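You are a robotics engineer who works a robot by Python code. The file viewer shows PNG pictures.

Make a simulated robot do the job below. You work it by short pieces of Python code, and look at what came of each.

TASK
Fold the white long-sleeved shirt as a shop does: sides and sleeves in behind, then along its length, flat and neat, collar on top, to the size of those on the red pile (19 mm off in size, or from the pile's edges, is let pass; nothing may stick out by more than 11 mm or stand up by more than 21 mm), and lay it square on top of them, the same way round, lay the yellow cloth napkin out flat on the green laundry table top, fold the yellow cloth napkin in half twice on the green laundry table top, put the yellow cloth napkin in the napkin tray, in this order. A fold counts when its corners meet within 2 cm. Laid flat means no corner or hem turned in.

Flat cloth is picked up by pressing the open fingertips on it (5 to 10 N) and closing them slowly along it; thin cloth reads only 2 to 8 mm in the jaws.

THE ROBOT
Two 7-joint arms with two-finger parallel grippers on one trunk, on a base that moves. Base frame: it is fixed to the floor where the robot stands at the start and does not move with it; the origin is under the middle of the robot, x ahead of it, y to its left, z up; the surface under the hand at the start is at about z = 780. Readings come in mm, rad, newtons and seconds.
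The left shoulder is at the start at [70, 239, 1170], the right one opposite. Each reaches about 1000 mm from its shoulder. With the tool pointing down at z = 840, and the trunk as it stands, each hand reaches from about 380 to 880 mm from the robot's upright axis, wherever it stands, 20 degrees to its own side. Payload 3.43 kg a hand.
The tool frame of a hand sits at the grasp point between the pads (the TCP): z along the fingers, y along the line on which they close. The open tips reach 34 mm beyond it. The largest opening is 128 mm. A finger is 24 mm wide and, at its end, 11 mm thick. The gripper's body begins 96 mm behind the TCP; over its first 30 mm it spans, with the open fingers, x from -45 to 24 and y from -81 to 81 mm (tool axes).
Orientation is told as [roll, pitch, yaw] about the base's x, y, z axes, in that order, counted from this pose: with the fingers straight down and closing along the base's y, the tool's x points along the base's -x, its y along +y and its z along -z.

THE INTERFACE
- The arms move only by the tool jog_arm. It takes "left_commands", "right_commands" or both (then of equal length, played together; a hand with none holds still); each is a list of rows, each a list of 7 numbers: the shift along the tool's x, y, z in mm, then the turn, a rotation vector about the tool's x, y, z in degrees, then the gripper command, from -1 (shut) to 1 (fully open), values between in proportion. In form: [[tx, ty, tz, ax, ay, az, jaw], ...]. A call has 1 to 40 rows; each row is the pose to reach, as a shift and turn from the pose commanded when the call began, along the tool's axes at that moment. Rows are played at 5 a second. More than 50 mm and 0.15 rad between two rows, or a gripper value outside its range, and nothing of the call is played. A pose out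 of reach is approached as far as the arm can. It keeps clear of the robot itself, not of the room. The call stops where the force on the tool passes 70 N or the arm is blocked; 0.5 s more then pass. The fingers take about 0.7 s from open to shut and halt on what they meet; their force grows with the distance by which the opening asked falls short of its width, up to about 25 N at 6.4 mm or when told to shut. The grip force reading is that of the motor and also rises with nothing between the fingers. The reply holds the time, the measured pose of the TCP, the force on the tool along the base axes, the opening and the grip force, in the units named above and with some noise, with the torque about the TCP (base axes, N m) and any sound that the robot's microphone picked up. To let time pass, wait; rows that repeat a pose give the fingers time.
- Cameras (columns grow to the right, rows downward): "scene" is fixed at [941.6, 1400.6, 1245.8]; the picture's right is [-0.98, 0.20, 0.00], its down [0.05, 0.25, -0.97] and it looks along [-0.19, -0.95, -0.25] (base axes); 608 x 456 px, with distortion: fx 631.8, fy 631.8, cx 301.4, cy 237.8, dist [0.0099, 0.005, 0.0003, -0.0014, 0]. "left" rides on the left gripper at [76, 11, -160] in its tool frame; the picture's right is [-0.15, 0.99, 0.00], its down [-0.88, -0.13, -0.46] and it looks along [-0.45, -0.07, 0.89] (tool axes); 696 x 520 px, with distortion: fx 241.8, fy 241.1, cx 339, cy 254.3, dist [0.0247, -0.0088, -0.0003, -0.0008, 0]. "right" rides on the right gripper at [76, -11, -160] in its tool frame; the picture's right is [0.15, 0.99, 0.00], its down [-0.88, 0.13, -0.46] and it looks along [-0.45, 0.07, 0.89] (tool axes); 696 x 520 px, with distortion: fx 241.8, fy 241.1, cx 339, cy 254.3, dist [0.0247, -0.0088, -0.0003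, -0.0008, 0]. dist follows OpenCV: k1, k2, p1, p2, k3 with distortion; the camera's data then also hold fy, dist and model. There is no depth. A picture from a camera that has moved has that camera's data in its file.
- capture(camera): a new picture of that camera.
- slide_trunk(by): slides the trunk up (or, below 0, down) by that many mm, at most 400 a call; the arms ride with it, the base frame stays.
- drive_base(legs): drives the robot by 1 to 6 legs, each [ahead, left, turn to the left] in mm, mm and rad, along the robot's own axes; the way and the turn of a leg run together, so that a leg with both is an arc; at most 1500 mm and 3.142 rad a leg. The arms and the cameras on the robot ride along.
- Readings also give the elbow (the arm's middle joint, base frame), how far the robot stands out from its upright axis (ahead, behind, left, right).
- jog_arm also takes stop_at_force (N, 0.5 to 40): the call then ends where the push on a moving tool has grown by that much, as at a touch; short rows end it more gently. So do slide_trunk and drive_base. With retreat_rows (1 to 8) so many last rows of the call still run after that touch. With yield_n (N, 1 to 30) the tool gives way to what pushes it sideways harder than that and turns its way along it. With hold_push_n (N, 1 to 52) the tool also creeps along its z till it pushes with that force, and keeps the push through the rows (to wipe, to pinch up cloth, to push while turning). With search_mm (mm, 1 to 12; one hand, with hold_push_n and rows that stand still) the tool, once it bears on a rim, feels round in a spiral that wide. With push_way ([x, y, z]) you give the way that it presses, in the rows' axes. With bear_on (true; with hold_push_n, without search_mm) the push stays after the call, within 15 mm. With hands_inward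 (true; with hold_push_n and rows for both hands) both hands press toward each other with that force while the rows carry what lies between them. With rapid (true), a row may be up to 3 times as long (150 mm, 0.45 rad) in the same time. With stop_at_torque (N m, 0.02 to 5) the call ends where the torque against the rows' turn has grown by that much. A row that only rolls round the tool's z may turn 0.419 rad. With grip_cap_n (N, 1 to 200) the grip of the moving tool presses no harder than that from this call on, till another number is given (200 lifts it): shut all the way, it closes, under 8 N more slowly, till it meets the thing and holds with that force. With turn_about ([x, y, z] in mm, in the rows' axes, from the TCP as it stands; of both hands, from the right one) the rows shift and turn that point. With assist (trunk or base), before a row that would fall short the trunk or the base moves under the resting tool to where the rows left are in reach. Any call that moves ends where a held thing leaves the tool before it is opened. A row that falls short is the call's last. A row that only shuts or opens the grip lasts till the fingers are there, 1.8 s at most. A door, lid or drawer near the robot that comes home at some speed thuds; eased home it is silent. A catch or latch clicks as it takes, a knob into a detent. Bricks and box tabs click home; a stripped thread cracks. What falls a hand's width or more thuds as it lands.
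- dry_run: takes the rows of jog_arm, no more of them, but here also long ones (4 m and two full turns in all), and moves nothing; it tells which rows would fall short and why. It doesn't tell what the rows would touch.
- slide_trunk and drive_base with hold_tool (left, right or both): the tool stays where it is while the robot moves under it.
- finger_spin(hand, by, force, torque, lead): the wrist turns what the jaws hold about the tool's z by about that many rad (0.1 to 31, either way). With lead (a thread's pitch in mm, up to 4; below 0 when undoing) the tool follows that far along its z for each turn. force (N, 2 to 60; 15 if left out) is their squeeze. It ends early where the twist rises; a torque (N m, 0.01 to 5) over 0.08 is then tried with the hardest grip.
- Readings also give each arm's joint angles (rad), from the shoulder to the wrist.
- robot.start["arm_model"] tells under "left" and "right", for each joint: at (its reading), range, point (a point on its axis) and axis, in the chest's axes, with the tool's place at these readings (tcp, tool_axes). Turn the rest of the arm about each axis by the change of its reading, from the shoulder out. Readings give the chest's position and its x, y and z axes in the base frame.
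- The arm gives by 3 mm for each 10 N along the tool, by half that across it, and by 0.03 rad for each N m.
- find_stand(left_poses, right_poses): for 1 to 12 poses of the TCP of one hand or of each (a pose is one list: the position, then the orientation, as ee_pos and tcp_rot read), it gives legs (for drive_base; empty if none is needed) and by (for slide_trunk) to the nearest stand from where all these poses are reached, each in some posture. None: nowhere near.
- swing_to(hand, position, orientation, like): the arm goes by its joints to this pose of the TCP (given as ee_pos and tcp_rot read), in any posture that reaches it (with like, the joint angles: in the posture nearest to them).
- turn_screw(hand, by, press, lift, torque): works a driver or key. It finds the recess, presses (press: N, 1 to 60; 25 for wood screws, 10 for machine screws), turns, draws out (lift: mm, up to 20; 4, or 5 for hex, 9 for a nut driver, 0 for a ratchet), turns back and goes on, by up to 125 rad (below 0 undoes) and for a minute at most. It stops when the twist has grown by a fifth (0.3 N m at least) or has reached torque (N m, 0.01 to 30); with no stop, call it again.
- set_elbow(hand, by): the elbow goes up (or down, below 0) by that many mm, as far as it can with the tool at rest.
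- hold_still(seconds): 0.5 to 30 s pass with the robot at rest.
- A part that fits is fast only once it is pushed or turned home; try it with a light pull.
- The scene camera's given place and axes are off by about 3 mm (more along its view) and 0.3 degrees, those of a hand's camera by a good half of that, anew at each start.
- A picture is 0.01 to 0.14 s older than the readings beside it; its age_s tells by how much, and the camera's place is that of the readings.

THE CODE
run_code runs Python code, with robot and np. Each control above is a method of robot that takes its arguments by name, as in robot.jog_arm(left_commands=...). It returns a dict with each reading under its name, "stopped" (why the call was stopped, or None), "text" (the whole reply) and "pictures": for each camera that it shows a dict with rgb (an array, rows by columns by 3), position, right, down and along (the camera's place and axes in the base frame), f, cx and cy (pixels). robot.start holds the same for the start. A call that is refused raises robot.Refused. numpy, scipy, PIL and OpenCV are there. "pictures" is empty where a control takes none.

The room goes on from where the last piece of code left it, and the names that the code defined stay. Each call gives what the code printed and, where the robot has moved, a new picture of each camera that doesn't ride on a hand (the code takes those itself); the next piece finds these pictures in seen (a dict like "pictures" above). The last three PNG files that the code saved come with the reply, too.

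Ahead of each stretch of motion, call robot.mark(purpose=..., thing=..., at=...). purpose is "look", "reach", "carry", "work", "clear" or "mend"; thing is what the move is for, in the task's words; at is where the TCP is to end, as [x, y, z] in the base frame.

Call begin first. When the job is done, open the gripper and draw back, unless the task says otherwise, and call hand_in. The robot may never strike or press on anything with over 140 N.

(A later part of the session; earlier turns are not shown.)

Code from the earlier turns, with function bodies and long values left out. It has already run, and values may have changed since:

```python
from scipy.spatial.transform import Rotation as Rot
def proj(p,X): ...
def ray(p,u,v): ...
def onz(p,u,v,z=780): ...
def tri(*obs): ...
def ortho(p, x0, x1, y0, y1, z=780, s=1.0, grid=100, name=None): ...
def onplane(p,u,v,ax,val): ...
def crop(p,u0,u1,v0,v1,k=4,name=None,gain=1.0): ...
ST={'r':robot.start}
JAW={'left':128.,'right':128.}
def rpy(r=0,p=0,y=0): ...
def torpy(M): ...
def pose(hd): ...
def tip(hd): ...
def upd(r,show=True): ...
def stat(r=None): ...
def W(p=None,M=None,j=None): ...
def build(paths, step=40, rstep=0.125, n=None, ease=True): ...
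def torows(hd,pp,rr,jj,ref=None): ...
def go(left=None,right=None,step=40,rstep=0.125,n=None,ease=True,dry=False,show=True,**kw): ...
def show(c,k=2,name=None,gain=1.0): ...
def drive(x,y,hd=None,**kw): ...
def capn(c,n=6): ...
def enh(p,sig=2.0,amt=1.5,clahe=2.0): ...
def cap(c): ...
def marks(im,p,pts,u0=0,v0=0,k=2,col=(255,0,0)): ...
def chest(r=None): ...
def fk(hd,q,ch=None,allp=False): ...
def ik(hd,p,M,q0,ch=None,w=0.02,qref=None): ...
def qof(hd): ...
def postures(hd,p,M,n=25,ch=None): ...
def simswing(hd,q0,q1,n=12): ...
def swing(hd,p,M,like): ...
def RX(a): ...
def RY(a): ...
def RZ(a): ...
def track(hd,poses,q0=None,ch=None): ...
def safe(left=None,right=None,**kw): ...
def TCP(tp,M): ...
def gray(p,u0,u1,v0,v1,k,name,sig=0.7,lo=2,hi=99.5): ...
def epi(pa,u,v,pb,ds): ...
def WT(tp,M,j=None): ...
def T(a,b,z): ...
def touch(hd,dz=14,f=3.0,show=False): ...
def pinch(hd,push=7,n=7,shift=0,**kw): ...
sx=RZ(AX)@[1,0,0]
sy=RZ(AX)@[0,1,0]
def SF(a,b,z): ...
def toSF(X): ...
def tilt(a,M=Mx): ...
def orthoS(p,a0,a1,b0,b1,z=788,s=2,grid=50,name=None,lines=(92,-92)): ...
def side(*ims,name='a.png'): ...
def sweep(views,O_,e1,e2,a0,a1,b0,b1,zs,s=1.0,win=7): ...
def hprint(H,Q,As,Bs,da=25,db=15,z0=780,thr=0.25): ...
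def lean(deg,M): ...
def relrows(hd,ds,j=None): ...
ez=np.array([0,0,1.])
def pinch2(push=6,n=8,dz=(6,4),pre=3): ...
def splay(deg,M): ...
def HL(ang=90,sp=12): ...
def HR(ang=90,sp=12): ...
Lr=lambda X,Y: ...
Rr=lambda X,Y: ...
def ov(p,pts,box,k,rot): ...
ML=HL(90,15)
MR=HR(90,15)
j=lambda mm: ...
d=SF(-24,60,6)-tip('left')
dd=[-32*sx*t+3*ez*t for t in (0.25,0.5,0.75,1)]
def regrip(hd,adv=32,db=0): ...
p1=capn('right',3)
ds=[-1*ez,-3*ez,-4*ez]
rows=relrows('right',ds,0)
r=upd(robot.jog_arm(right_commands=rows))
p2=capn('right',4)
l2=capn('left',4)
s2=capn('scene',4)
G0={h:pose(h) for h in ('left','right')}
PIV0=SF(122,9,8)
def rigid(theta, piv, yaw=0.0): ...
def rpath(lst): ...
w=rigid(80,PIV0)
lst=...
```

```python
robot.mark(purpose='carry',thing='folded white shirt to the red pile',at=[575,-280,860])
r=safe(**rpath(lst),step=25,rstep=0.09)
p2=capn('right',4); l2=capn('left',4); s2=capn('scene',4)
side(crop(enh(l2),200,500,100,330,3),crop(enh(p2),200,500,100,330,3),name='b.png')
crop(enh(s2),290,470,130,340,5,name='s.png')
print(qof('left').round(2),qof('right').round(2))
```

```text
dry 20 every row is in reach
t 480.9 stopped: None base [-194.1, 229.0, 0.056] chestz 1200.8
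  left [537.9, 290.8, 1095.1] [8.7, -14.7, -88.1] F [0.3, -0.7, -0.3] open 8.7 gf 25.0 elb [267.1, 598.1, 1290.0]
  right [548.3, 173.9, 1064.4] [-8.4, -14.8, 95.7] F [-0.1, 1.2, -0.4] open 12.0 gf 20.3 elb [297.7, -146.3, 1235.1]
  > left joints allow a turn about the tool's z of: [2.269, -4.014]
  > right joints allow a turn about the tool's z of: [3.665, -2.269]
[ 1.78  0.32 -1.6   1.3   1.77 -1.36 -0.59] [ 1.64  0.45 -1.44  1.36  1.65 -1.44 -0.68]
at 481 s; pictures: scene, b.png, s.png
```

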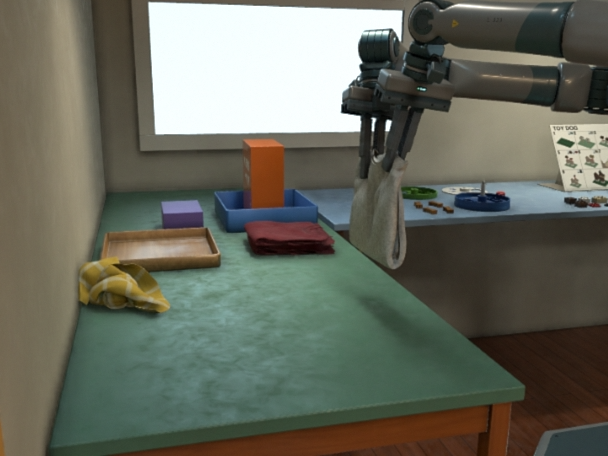

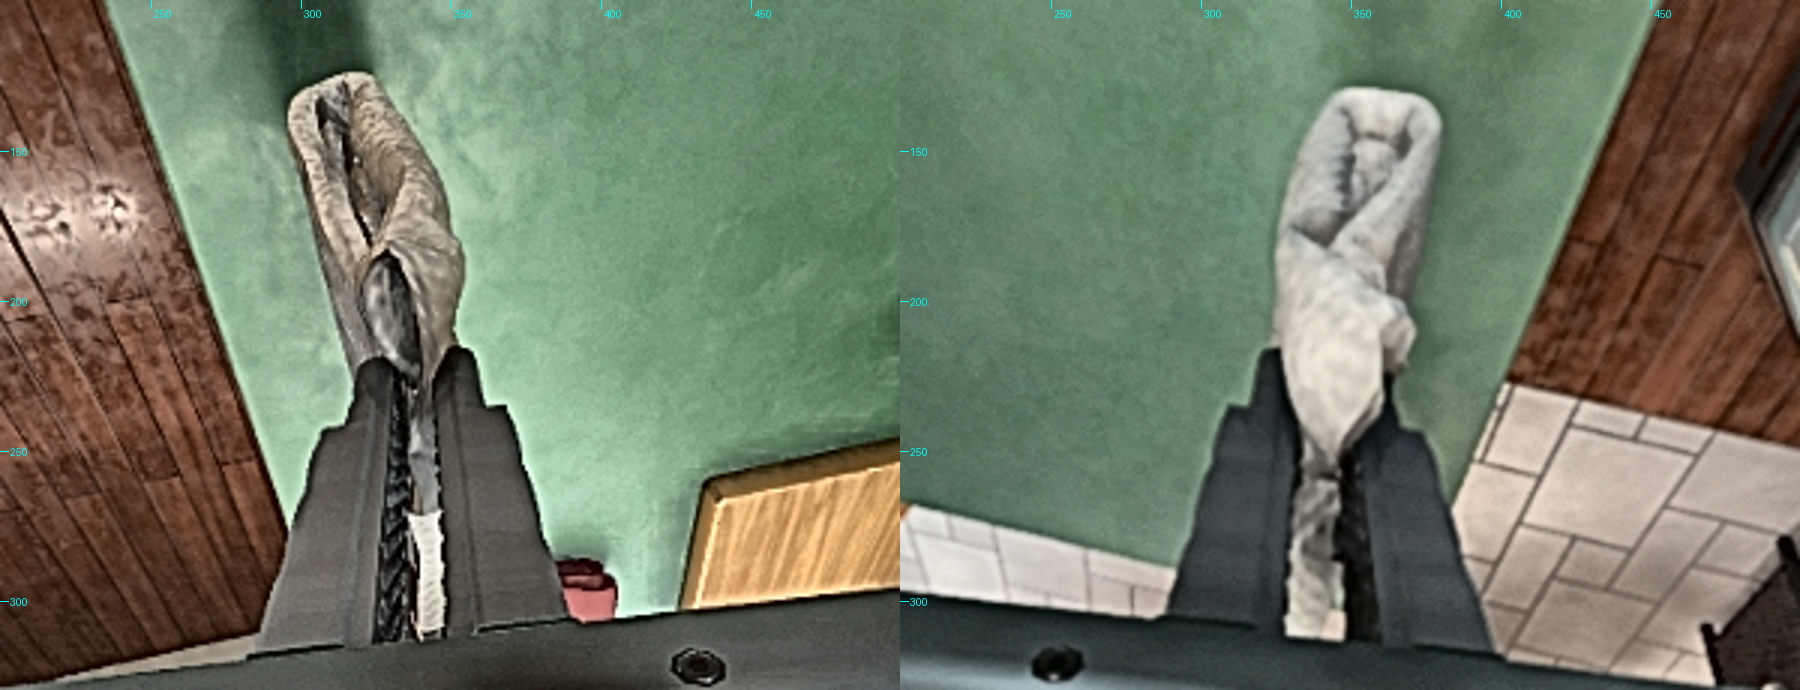

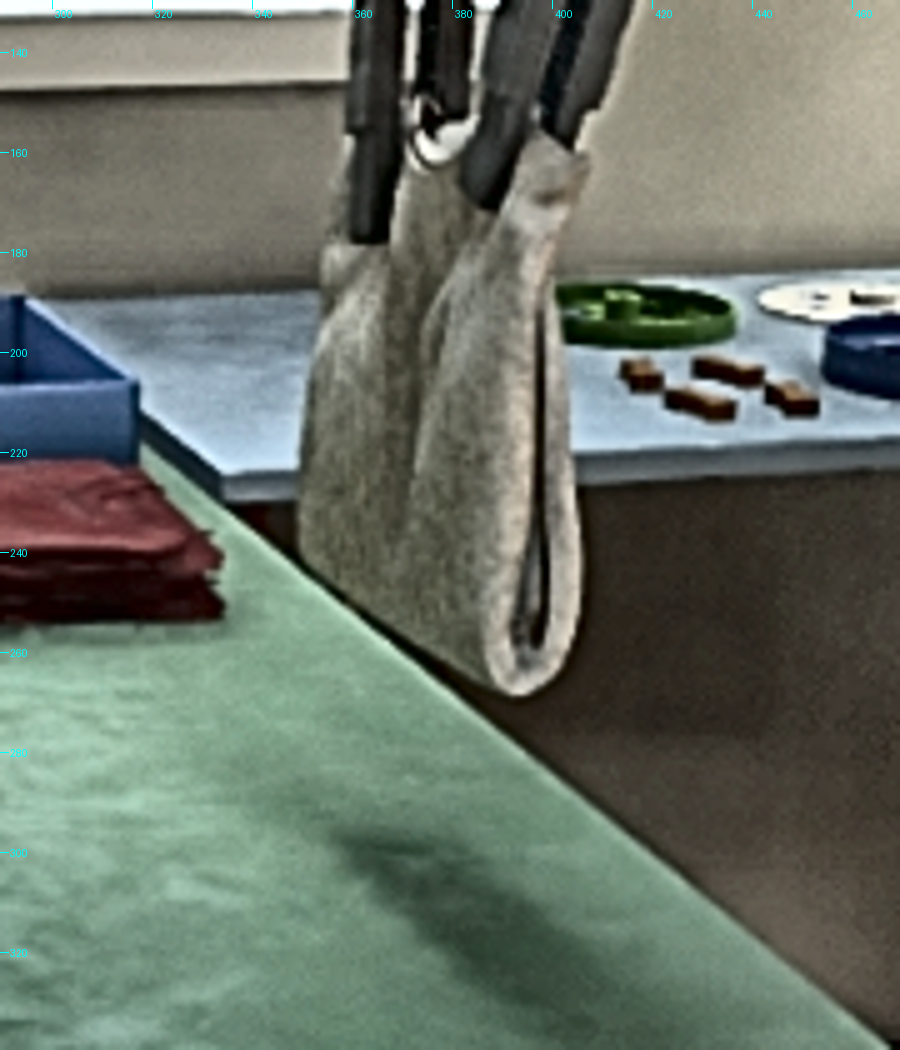

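```python
for nm,obs in dict(bL=[(l2,312,126),(s2,393,267)],bR=[(p2,362,130),(s2,356,245)]).items():
    X,e=tri(*obs); print(nm,X,toSF(X),e)
r=drive(-25,-178,-0.017)
p2=capn('right',4); l2=capn('left',4); s2=capn('scene',4)
side(crop(enh(l2),120,520,30,330,2),crop(enh(p2),160,560,30,330,2),name='b.png')
crop(enh(s2),200,380,110,280,6,name='s.png')
side(ortho(enh(l2),480,800,-380,-80,z=822,s=2.5,grid=50),ortho(enh(p2),480,800,-380,-80,z=822,s=2.5,grid=50),name='a.png')
```

```text
bL [542.5 325.6 893.4] [ 86.6  60.1 113.4] [array([1.1, 0.4]), array([0.7, 0.2])]
bR [560.1 139.4 887.5] [  92.1 -126.8  107.5] [array([-0.6, -0.4]), array([0.3, 0. ])]
t 484.6 stopped: None base [-28.9, -184.1, -0.028] chestz 1201.0
  left [706.7, -181.0, 1096.2] [8.2, -14.8, -92.8] F [0.5, -0.9, -0.2] open 8.7 gf 24.7 elb [462.3, 145.2, 1285.3]
  right [706.7, -298.5, 1063.1] [-8.1, -15.1, 91.0] F [0.2, 1.5, -0.3] open 12.0 gf 20.3 elb [432.5, -592.4, 1235.9]
at 486 s; pictures: scene, b.png, s.png, a.png
```

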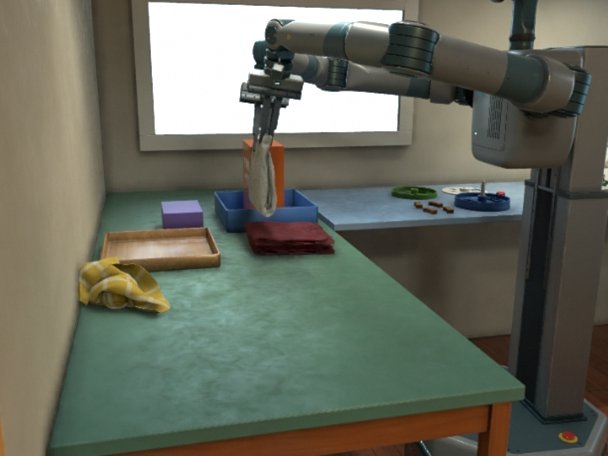

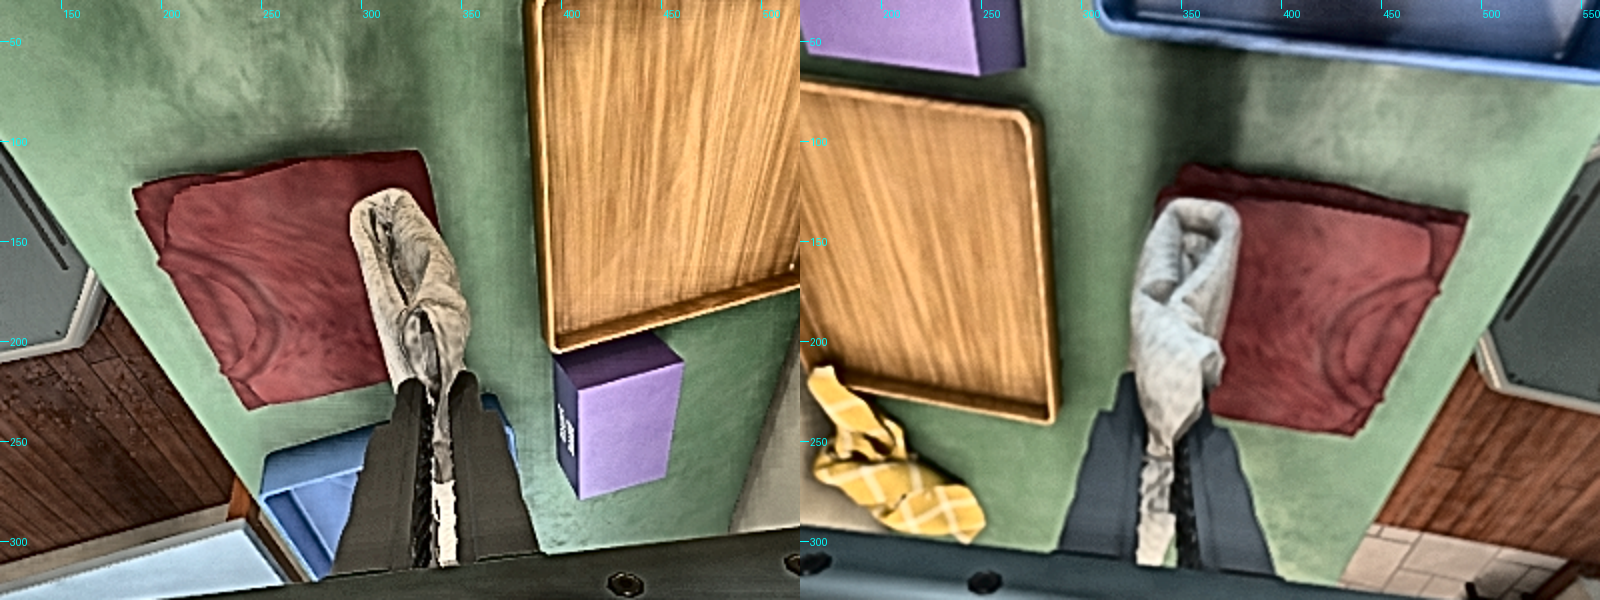

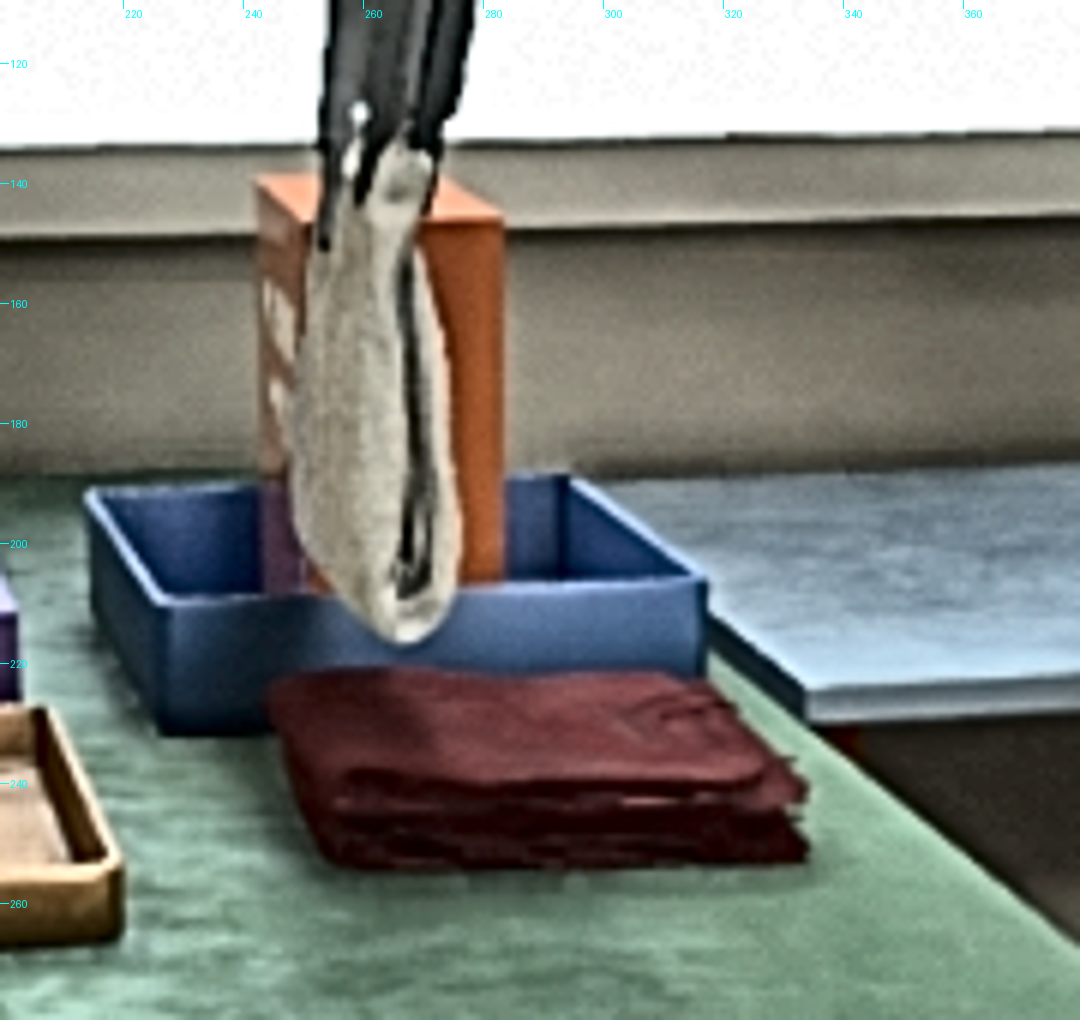

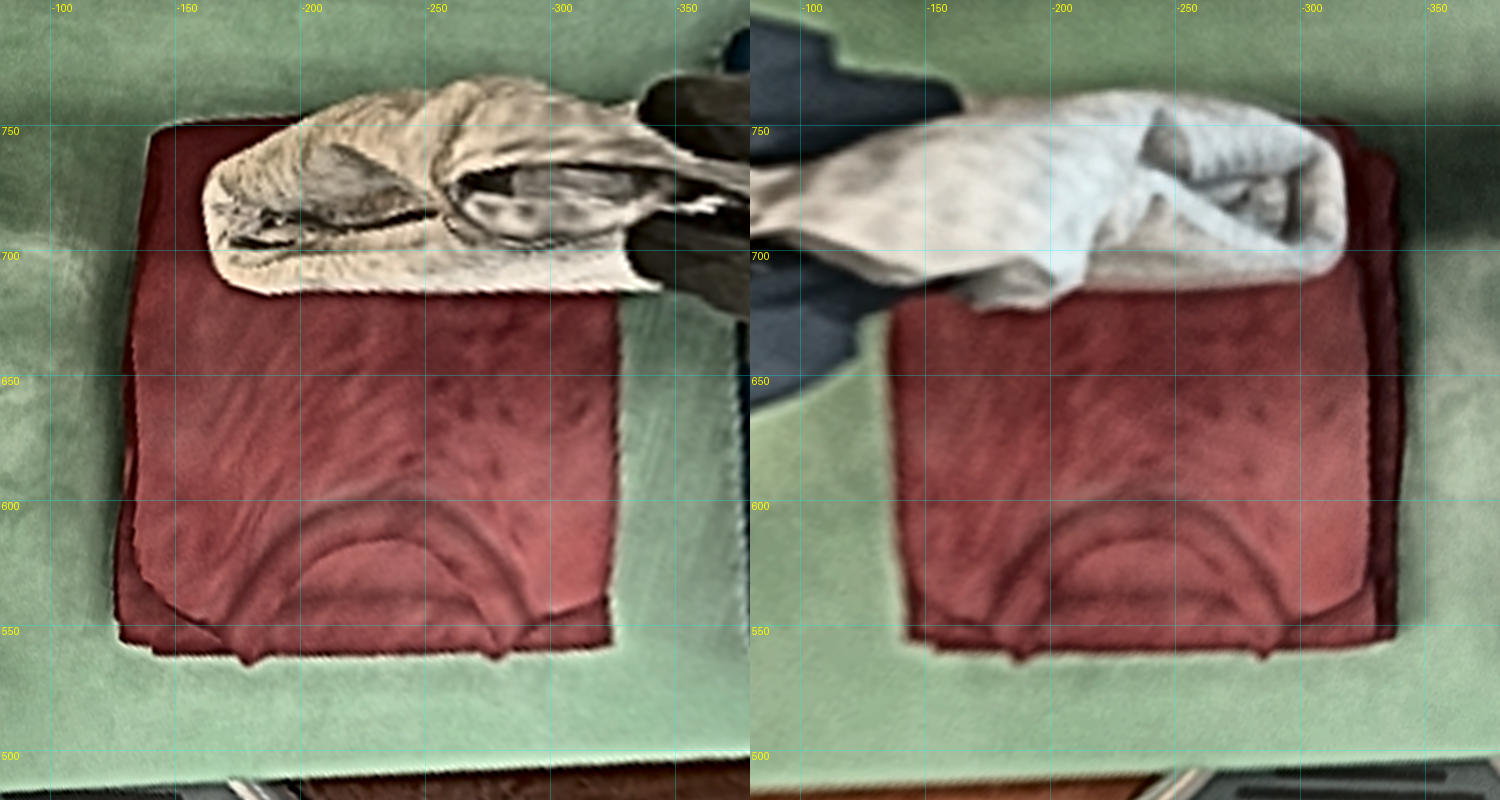

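```python
TR0=G0['right'][0]+34*G0['right'][1][:,2]
def rig2(theta,x,z,yc=-231,yaw=-4.0):
    Rg=Rot.from_euler('z',yaw,degrees=True).as_matrix()@Rot.from_rotvec(np.radians(theta)*sy).as_matrix()
    off=Rg@(TR0-PIV0); piv=np.array([x-off[0],yc,z-off[2]])
    return (theta,piv,yaw)
lst=[rig2(84,755,1000),rig2(84,765,962),rig2(66,715,955),rig2(48,668,930),rig2(32,632,893),rig2(21,610,858)]
r=safe(**rpath(lst),step=16,rstep=0.07)
print(tip('left'),tip('right'))
p2=capn('right',4); l2=capn('left',4); s2=capn('scene',4)
side(crop(enh(l2),240,440,110,330,4).rotate(90,expand=True),crop(enh(p2),240,440,110,330,4).rotate(-90,expand=True),name='b.png')
crop(enh(s2),225,385,180,270,8,name='s.png')
```

```text
dry 24 every row is in reach
t 491.0 stopped: None base [-28.9, -184.1, -0.028] chestz 1203.5
  left [548.9, -170.5, 879.6] [69.5, -5.5, -104.6] F [1.2, -0.8, -0.6] open 8.6 gf 24.5 elb [436.7, 197.2, 1076.5]
  right [579.3, -291.8, 870.8] [-69.4, -5.6, 103.7] F [0.3, 0.8, 0.3] open 11.9 gf 20.4 elb [324.4, -682.8, 1014.3]
  > left joints allow a turn about the tool's z of: [4.014, -4.363]
  > right joints allow a turn about the tool's z of: [4.712, -3.84]
[ 579.4 -179.6  867.7] [ 609.9 -283.1  858.9]
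at 491 s; pictures: scene, b.png, s.png
```

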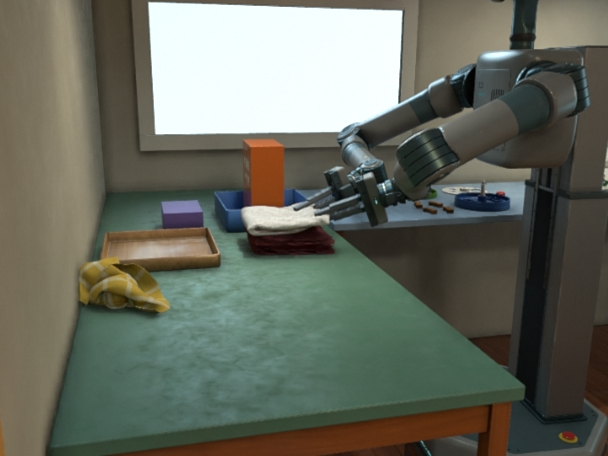

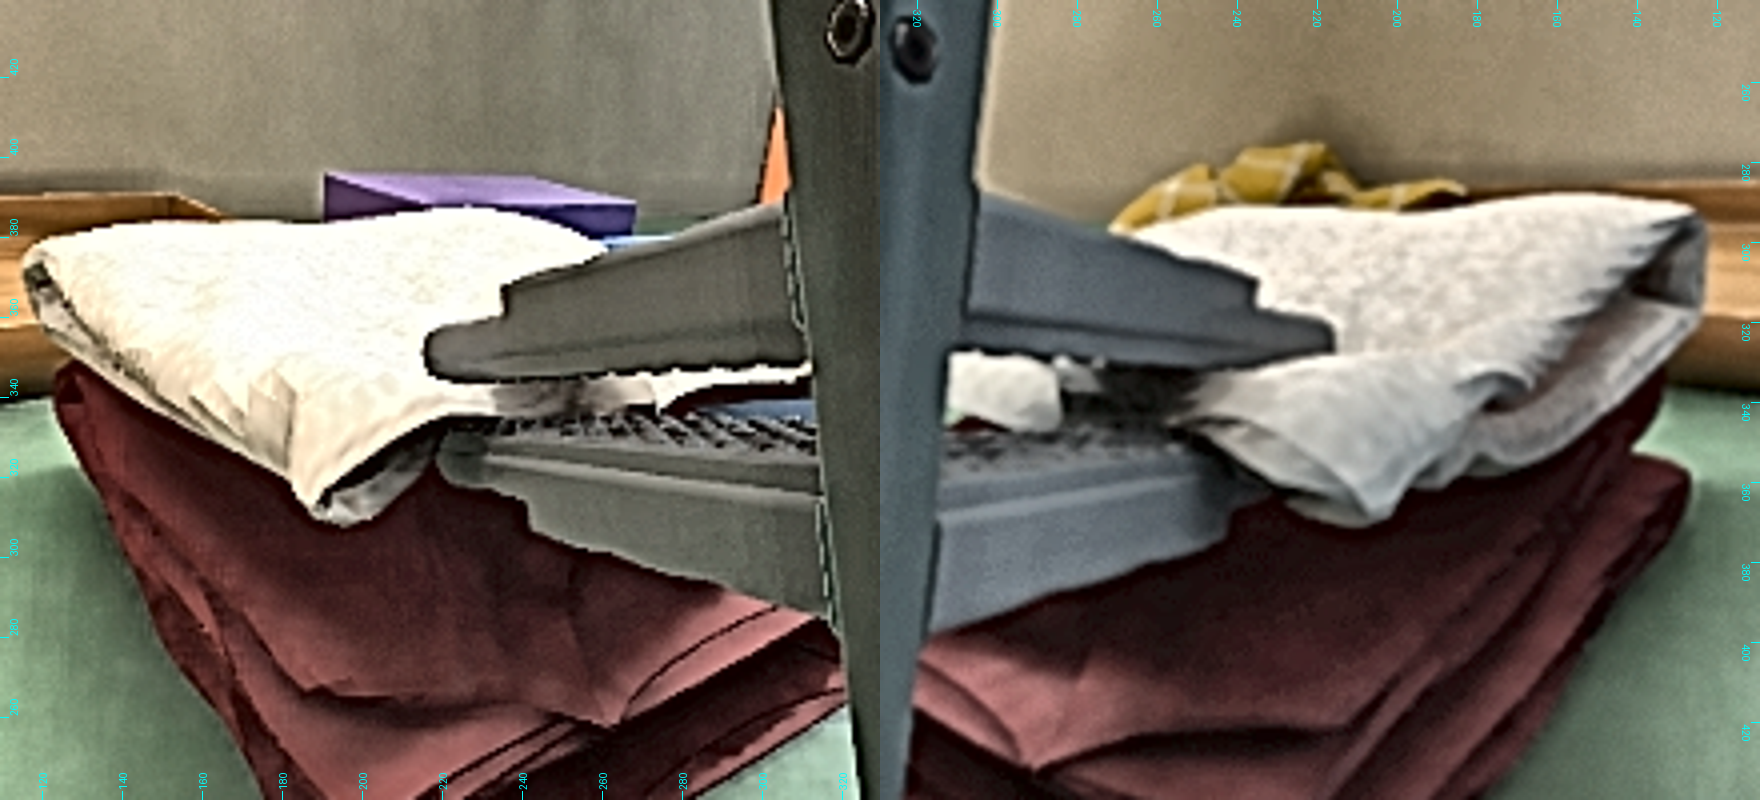

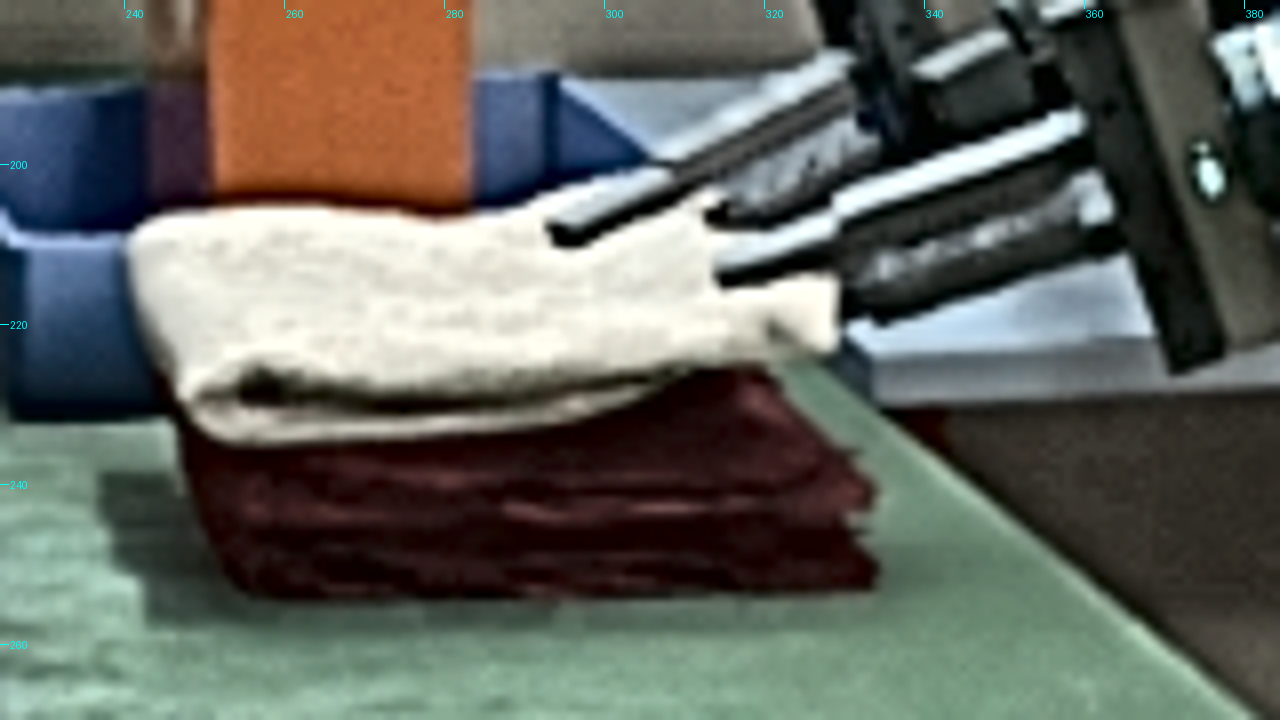

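```python
for nm,obs in dict(wFL=[(l2,372,116.3),(s2,246.5,229)],rFL=[(l2,346,125),(s2,251,239)],wFR=[(p2,293.3,125),(s2,241,209)],rFR=[(p2,333.3,133.8),(s2,244.5,223.5)],wSL=[(l2,311.5,186),(s2,329,222)]).items():
    X,e=tri(*obs); print(nm,X,e)
for z in (845,850,855,860): print(z,onz(p2,367,206,z).round())
```

```text
wFL [ 763.5 -141.1  861.3] [array([3. , 0.5]), array([0.3, 1.5])]
rFL [ 751.1 -146.2  831.6] [array([4.2, 0.7]), array([0.7, 2.1])]
wFR [ 755.8 -324.6  872.6] [array([-4.9, -1.9]), array([0.6, 1.9])]
rFR [ 745.6 -321.5  829.8] [array([-5.9, -2.8]), array([1.2, 2.4])]
wSL [ 552.8 -124.   873.4] [array([6.8, 0.9]), array([0.7, 1.6])]
845 [ 594. -315.  845.]
850 [ 586. -321.  850.]
855 [ 578. -326.  855.]
860 [ 570. -332.  860.]
at 491 s; pictures: none, as the robot has not moved
```

```python
r=go(**rpath([rig2(19,601,851,yc=-232)]),n=4,show=False)
robot.mark(purpose='clear',thing='folded white shirt',at=[470,-150,900])
def release(hd,back,op=36):
    p,M=pose(hd); up=M[:,1]*np.sign(M[2,1]); o=ST['r'][hd+'_opening']; s=(op-o)/2
    bk=-M[:,2].copy(); bk[2]=0; bk/=np.linalg.norm(bk)
    ds=[up*s*0.5,up*s,up*s]+[up*s+bk*back*t for t in np.linspace(0,1,int(back/14)+1)[1:]]
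    rows=relrows(hd,ds,op); rows[0][6]=(o+s)/64-1; JAW[hd]=op
    return upd(robot.jog_arm(**{hd+'_commands':rows}))
r=release('left',62)
p2=capn('right',3); l2=capn('left',3); s2=capn('scene',3)
side(crop(enh(l2),240,440,110,330,4).rotate(90,expand=True),crop(enh(p2),240,440,110,330,4).rotate(-90,expand=True),name='b.png')
crop(enh(s2),225,385,180,270,8,name='s.png')
```

```text
t 494.5 stopped: None base [-28.9, -184.1, -0.028] chestz 1200.8
  left [482.3, -153.5, 886.4] [71.5, -5.0, -104.2] F [-0.2, -0.1, 0.2] open 35.5 gf 0.1 elb [415.2, 203.4, 1034.2]
  right [570.3, -293.4, 861.4] [-72.1, -5.0, 104.0] F [1.1, 0.8, 2.1] open 11.5 gf 19.8 elb [315.4, -683.1, 1000.5]
  > left joints allow a turn about the tool's z of: [3.84, -4.538]
at 495 s; pictures: scene, b.png, s.png
```

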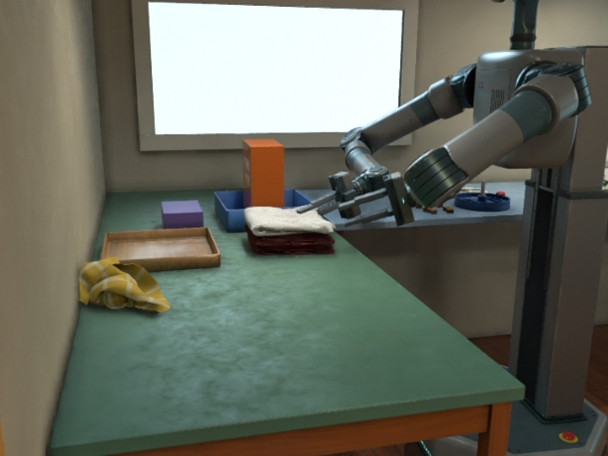

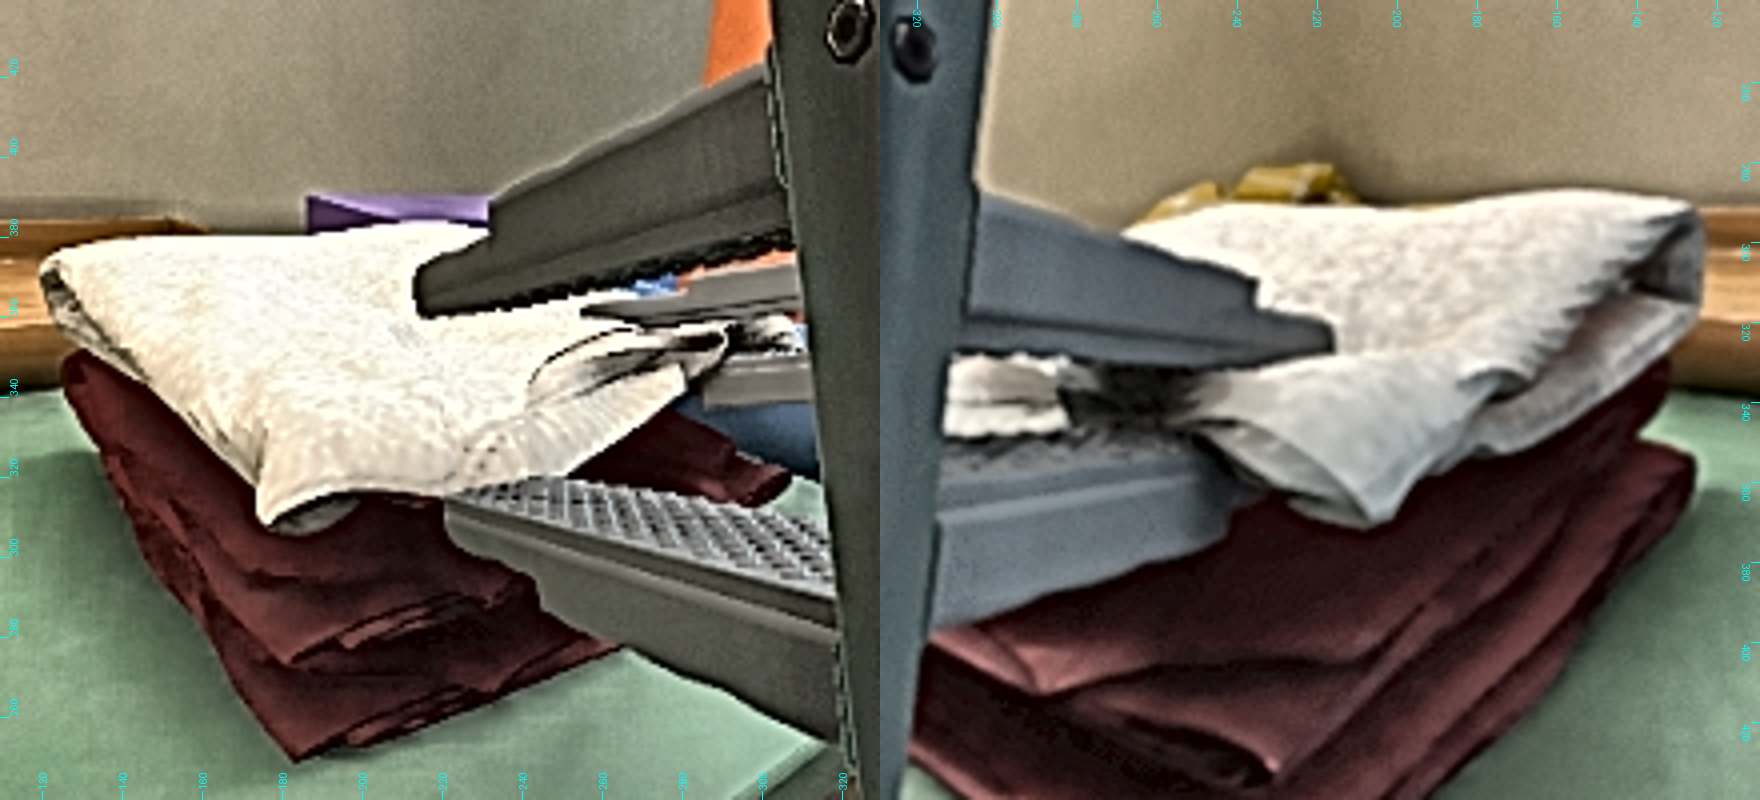

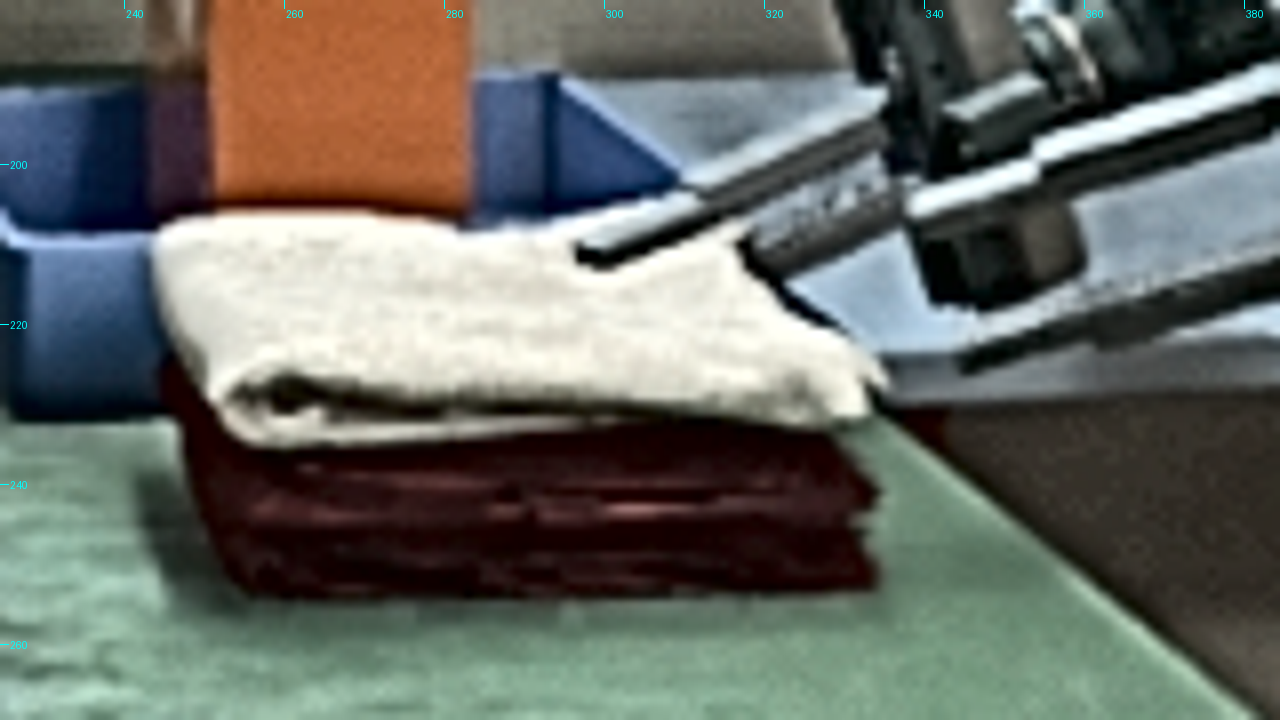

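```python
r=release('right',92,op=38)
s1=capn('scene',3)
Lq=rpy(0,0,-90); Rq=rpy(0,0,90)
r=safe(left=[WT([500,-150,960],lean(45,Lq),70),WT([600,-130,1030],Lq,120)],right=[WT([500,-310,950],lean(45,Rq),70),WT([610,-320,1030],Rq,120)],step=35)
p2=capn('right',5); l2=capn('left',5); s2=capn('scene',4)
side(ortho(enh(l2),480,800,-380,-80,z=850,s=2.8,grid=50),ortho(enh(p2),480,800,-380,-80,z=850,s=2.8,grid=50),name='a.png')
crop(enh(s2),225,385,180,270,8,name='s.png')
side(crop(enh(l2),220,480,160,330,3),crop(enh(p2),200,460,160,330,3),name='b.png')
```

```text
t 496.9 stopped: None base [-28.9, -184.1, -0.028] chestz 1200.2
  left [482.5, -153.8, 886.2] [71.5, -5.0, -104.2] F [0.4, 0.2, 0.5] open 35.5 gf 0.0 elb [415.2, 203.4, 1034.2]
  right [485.4, -318.8, 875.7] [-71.6, -5.2, 104.1] F [-0.2, 0.0, -0.1] open 37.8 gf 0.1 elb [277.0, -714.7, 993.2]
  > right joints allow a turn about the tool's z of: [4.712, -3.665]
dry 12 right hand would fall short: row 2, 3, 4, 5, 6, 7, 8, 9 (row 2: joint 4 at its end (1 is at the shoulder); short by 3.0 mm and 0.017 rad; another posture of the arm reaches the last pose; with assist the robot looks for a place from which the rows are in reach)
Traceback (most recent call last):
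  File "code139", line 4, in <module>
    r=safe(left=[WT([500,-150,960],lean(45,Lq),70),WT([600,-130,1030],Lq,120)],right=[WT([500,-310,950],lean(45,Rq),70),WT([610,-320,1030],Rq,120)],step=35)
  File "code28", line 5, in safe
    if 'every row is in reach' not in r['text']: raise RuntimeError('not in reach')
                                                 ^^^^^^^^^^^^^^^^^^^^^^^^^^^^^^^^^^
RuntimeError: not in reach
at 497 s; pictures: scene
```

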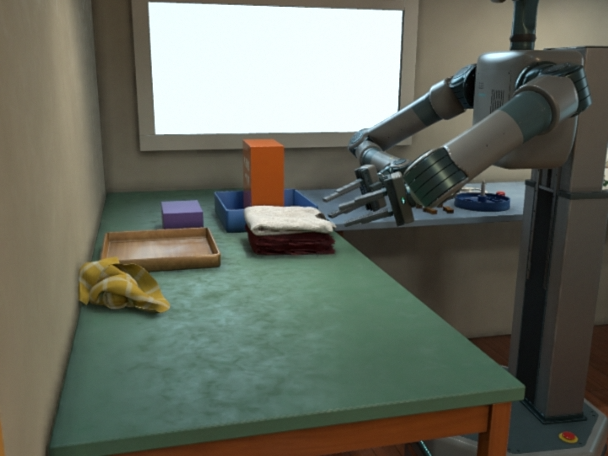

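```python
p1=capn('right',5); l1=capn('left',5)
side(crop(enh(l1),240,440,110,330,4).rotate(90,expand=True),crop(enh(p1),240,440,110,330,4).rotate(-90,expand=True),name='c.png')
r=safe(left=[WT([520,-155,925],splay(-10,lean(45,Lq)),50),WT([600,-130,1030],Lq,120)],right=[WT([525,-315,915],splay(10,lean(45,Rq)),50),WT([610,-320,1030],Rq,120)],step=35)
p2=capn('right',5); l2=capn('left',5); s2=capn('scene',4)
side(ortho(enh(l2),480,800,-380,-80,z=850,s=2.8,grid=50),ortho(enh(p2),480,800,-380,-80,z=850,s=2.8,grid=50),name='a.png')
crop(enh(s2),225,385,180,270,8,name='s.png')
```

```text
dry 12 every row is in reach
t 500.0 stopped: None base [-28.9, -184.1, -0.028] chestz 1200.5
  left [599.7, -130.4, 1064.7] [0.1, -0.1, -90.2] F [-0.3, 0.2, -0.7] open 120.7 gf 0.0 elb [459.7, 172.3, 1235.5]
  right [611.1, -317.2, 1061.3] [-0.1, 0.2, 90.0] F [-0.1, -0.2, -0.1] open 119.7 gf 0.0 elb [428.2, -598.0, 1230.8]
  > left joints allow a turn about the tool's z of: [2.618, -3.316]
  > right joints allow a turn about the tool's z of: [3.491, -2.443]
at 500 s; pictures: scene, c.png, a.png, s.png
```

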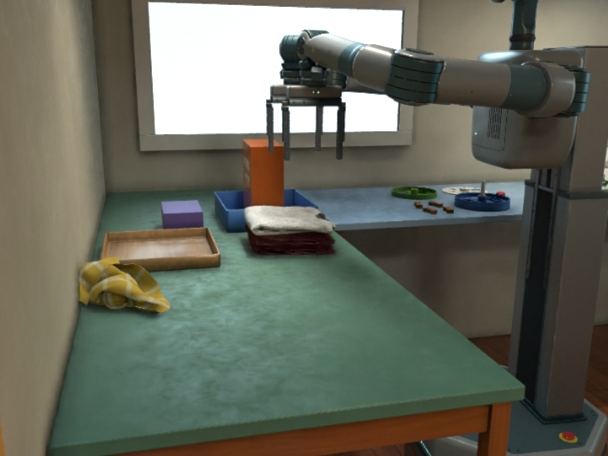

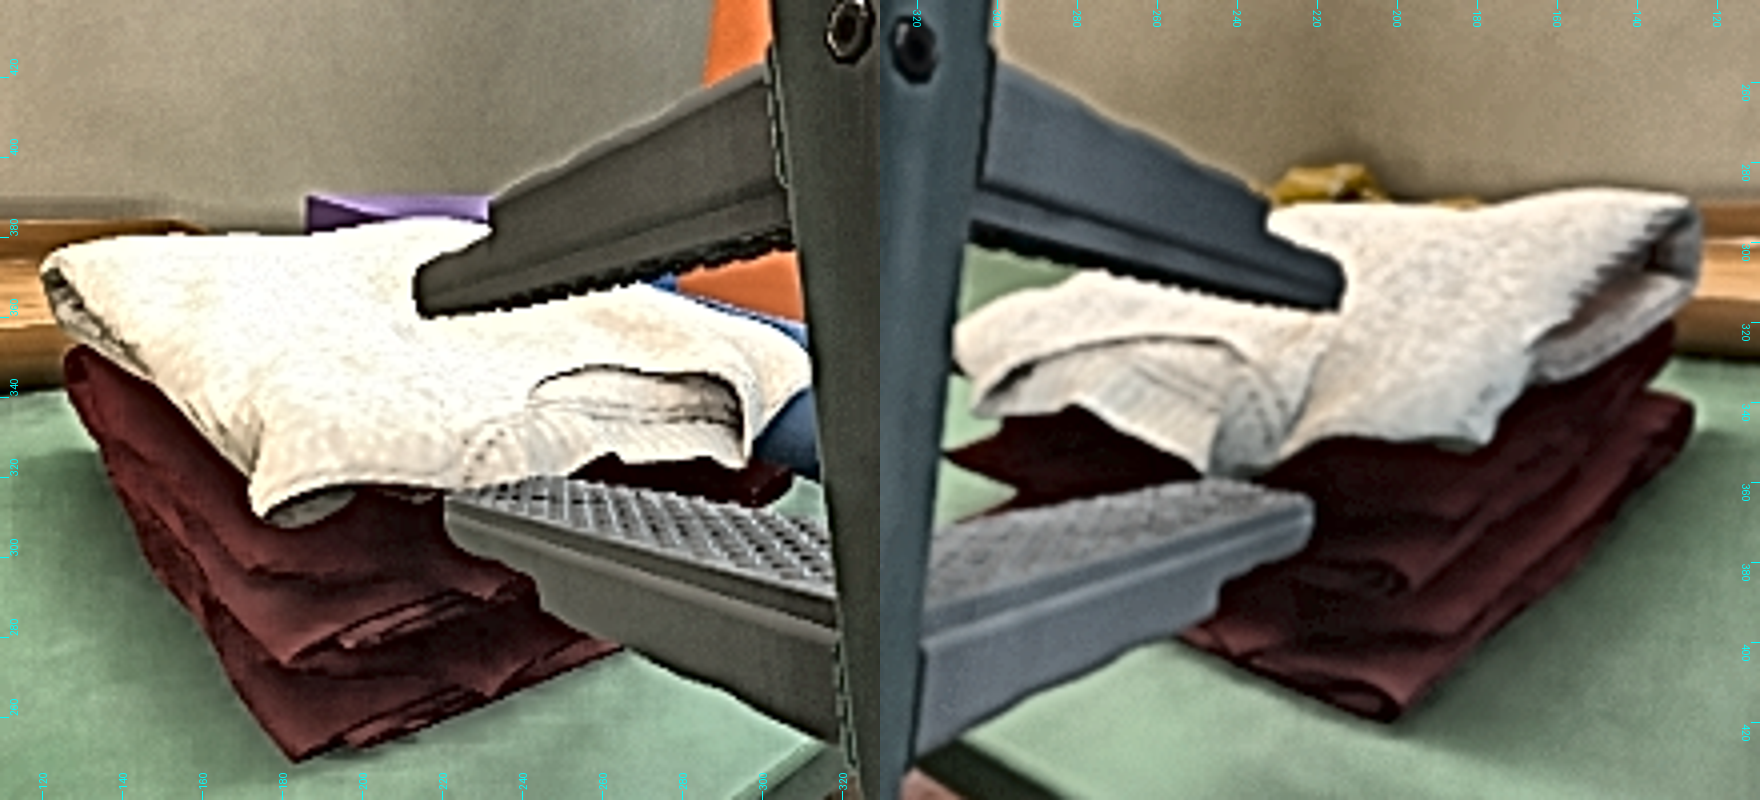

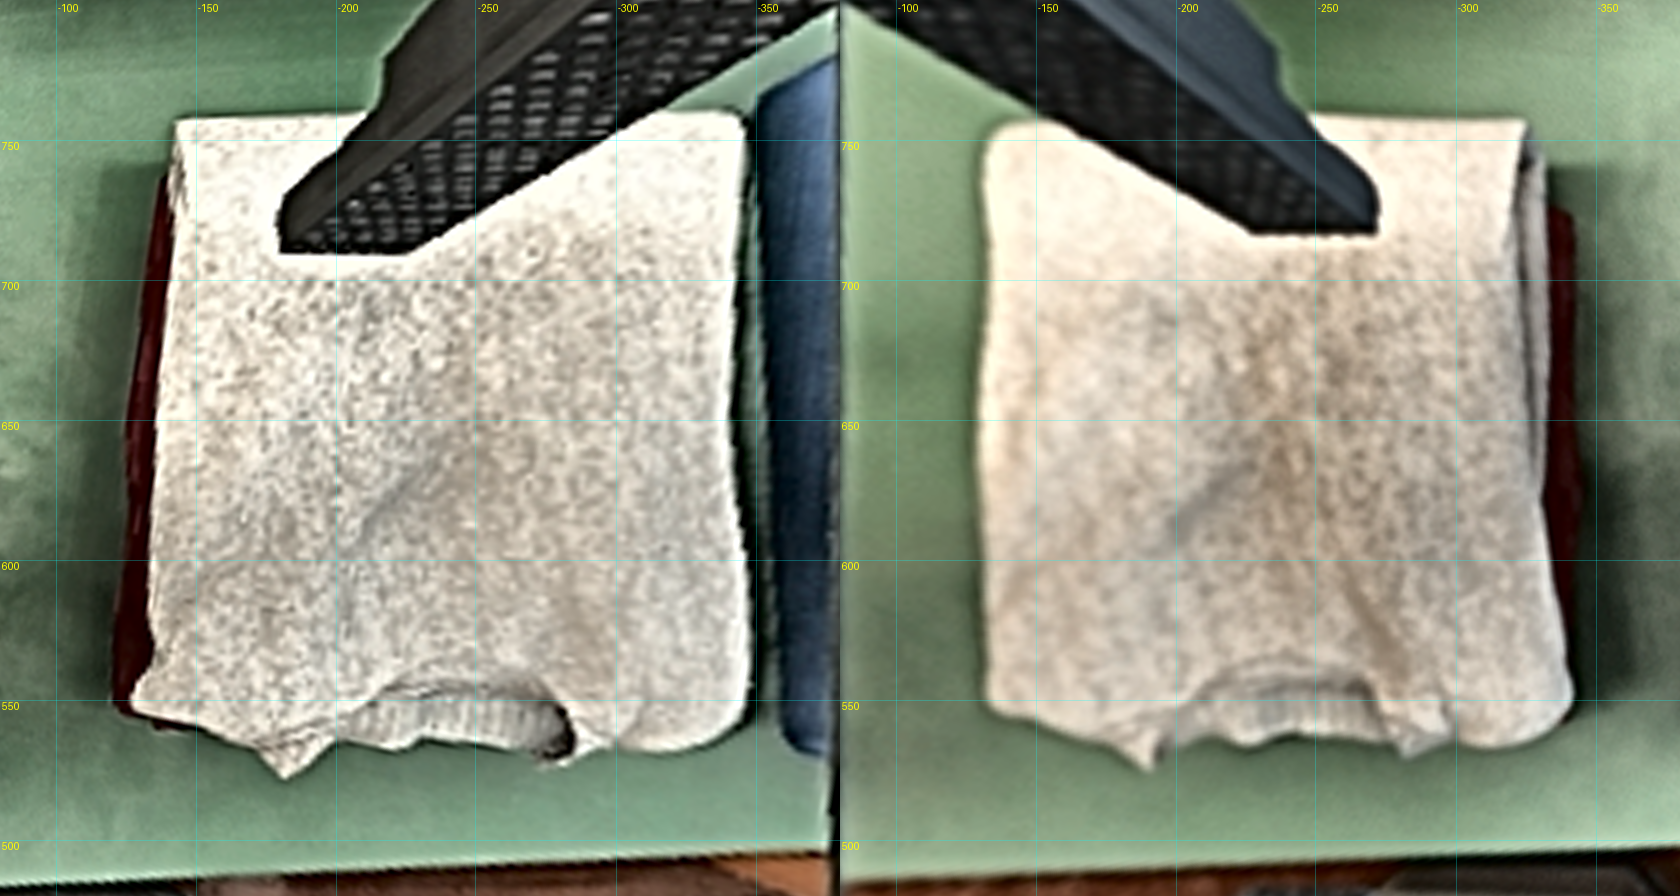

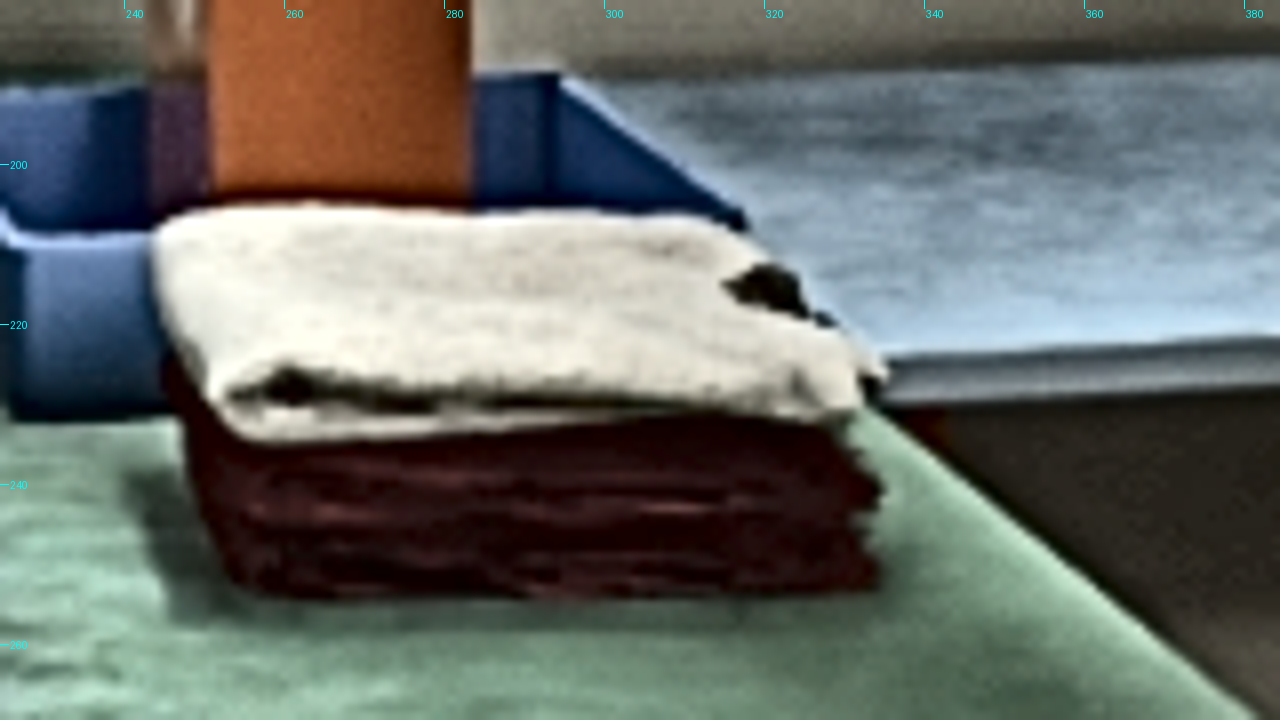

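```python
Lw,Rw,Sw=l2,p2,s2
O0=np.array([0,0,0.]); ex=np.array([1.,0,0]); ey=np.array([0,1.,0])
H,Q,As,Bs=sweep([Rw,Lw],O0,ex,ey,510,770,-350,-110,np.arange(820,900,1.0),win=7)
hprint(H,Q,As,Bs,da=15,db=15,z0=825,thr=0.3)
side(crop(enh(Lw),260,450,190,320,5),crop(enh(Rw),230,420,190,320,5),name='b.png')
```

```text
-120 -135 -150 -165 -180 -195 -210 -225 -240 -255 -270 -285 -300 -315 -330 -345
  765   34   -5   20   28    .    .    .    .    .    .    .   72   26   15   57   14
  750   60   35   31   42   58   74   51    .    .   72    .   59   36   19   48   22
  735   36   37   36   44   65    .    .   40   40   -5    .   67   53   50   51   56
  720   -5   35   34   44    7    .    .    .   22   -5   -5   41   68   51   38   43
  705   37   33   33   45   29    .    .    .   24    .   14   -2    2   50   36   70
  690   34   32   31   44   47    9   42   42   43   48   51   54   55   41   34   70
  675   -3   32   -5   44   46   44   41   40   42   49   52   54   53   38   33   70
  660   32   32    5   44   45   42   41   38   43   48   51   54   53   44   33   46
  645   13   32   12   11   43   40   40   37   40   49   51   53   52    0   34   47
  630   12   31   60   43   40   40   39   35   34   47   51   53   52    0   37   37
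  615   74   28   38   39   40   40   38   33   36   10   49   53   53   -2   38   38
  600   74   26   35   39   41   40   33   32   34   28   29   52   -1   46   38   39
  585   74   26    .   39   41   66   33   32   34   39   43   12   49   45   36   36
  570   26   26   28   38   39   36   33   32   33   35   38   42   45   58   35   35
  555   20   21   27   36   36   34   33   32   29   28   31   36   42   44   32   33
  540   40   19   22   18   18   60   59   21   18   15   -5   33   64   37   33   33
  525   40   67   73   17   74   71   16   19   57    2    1   54   65   35   34   57
at 500 s; pictures: b.png
```

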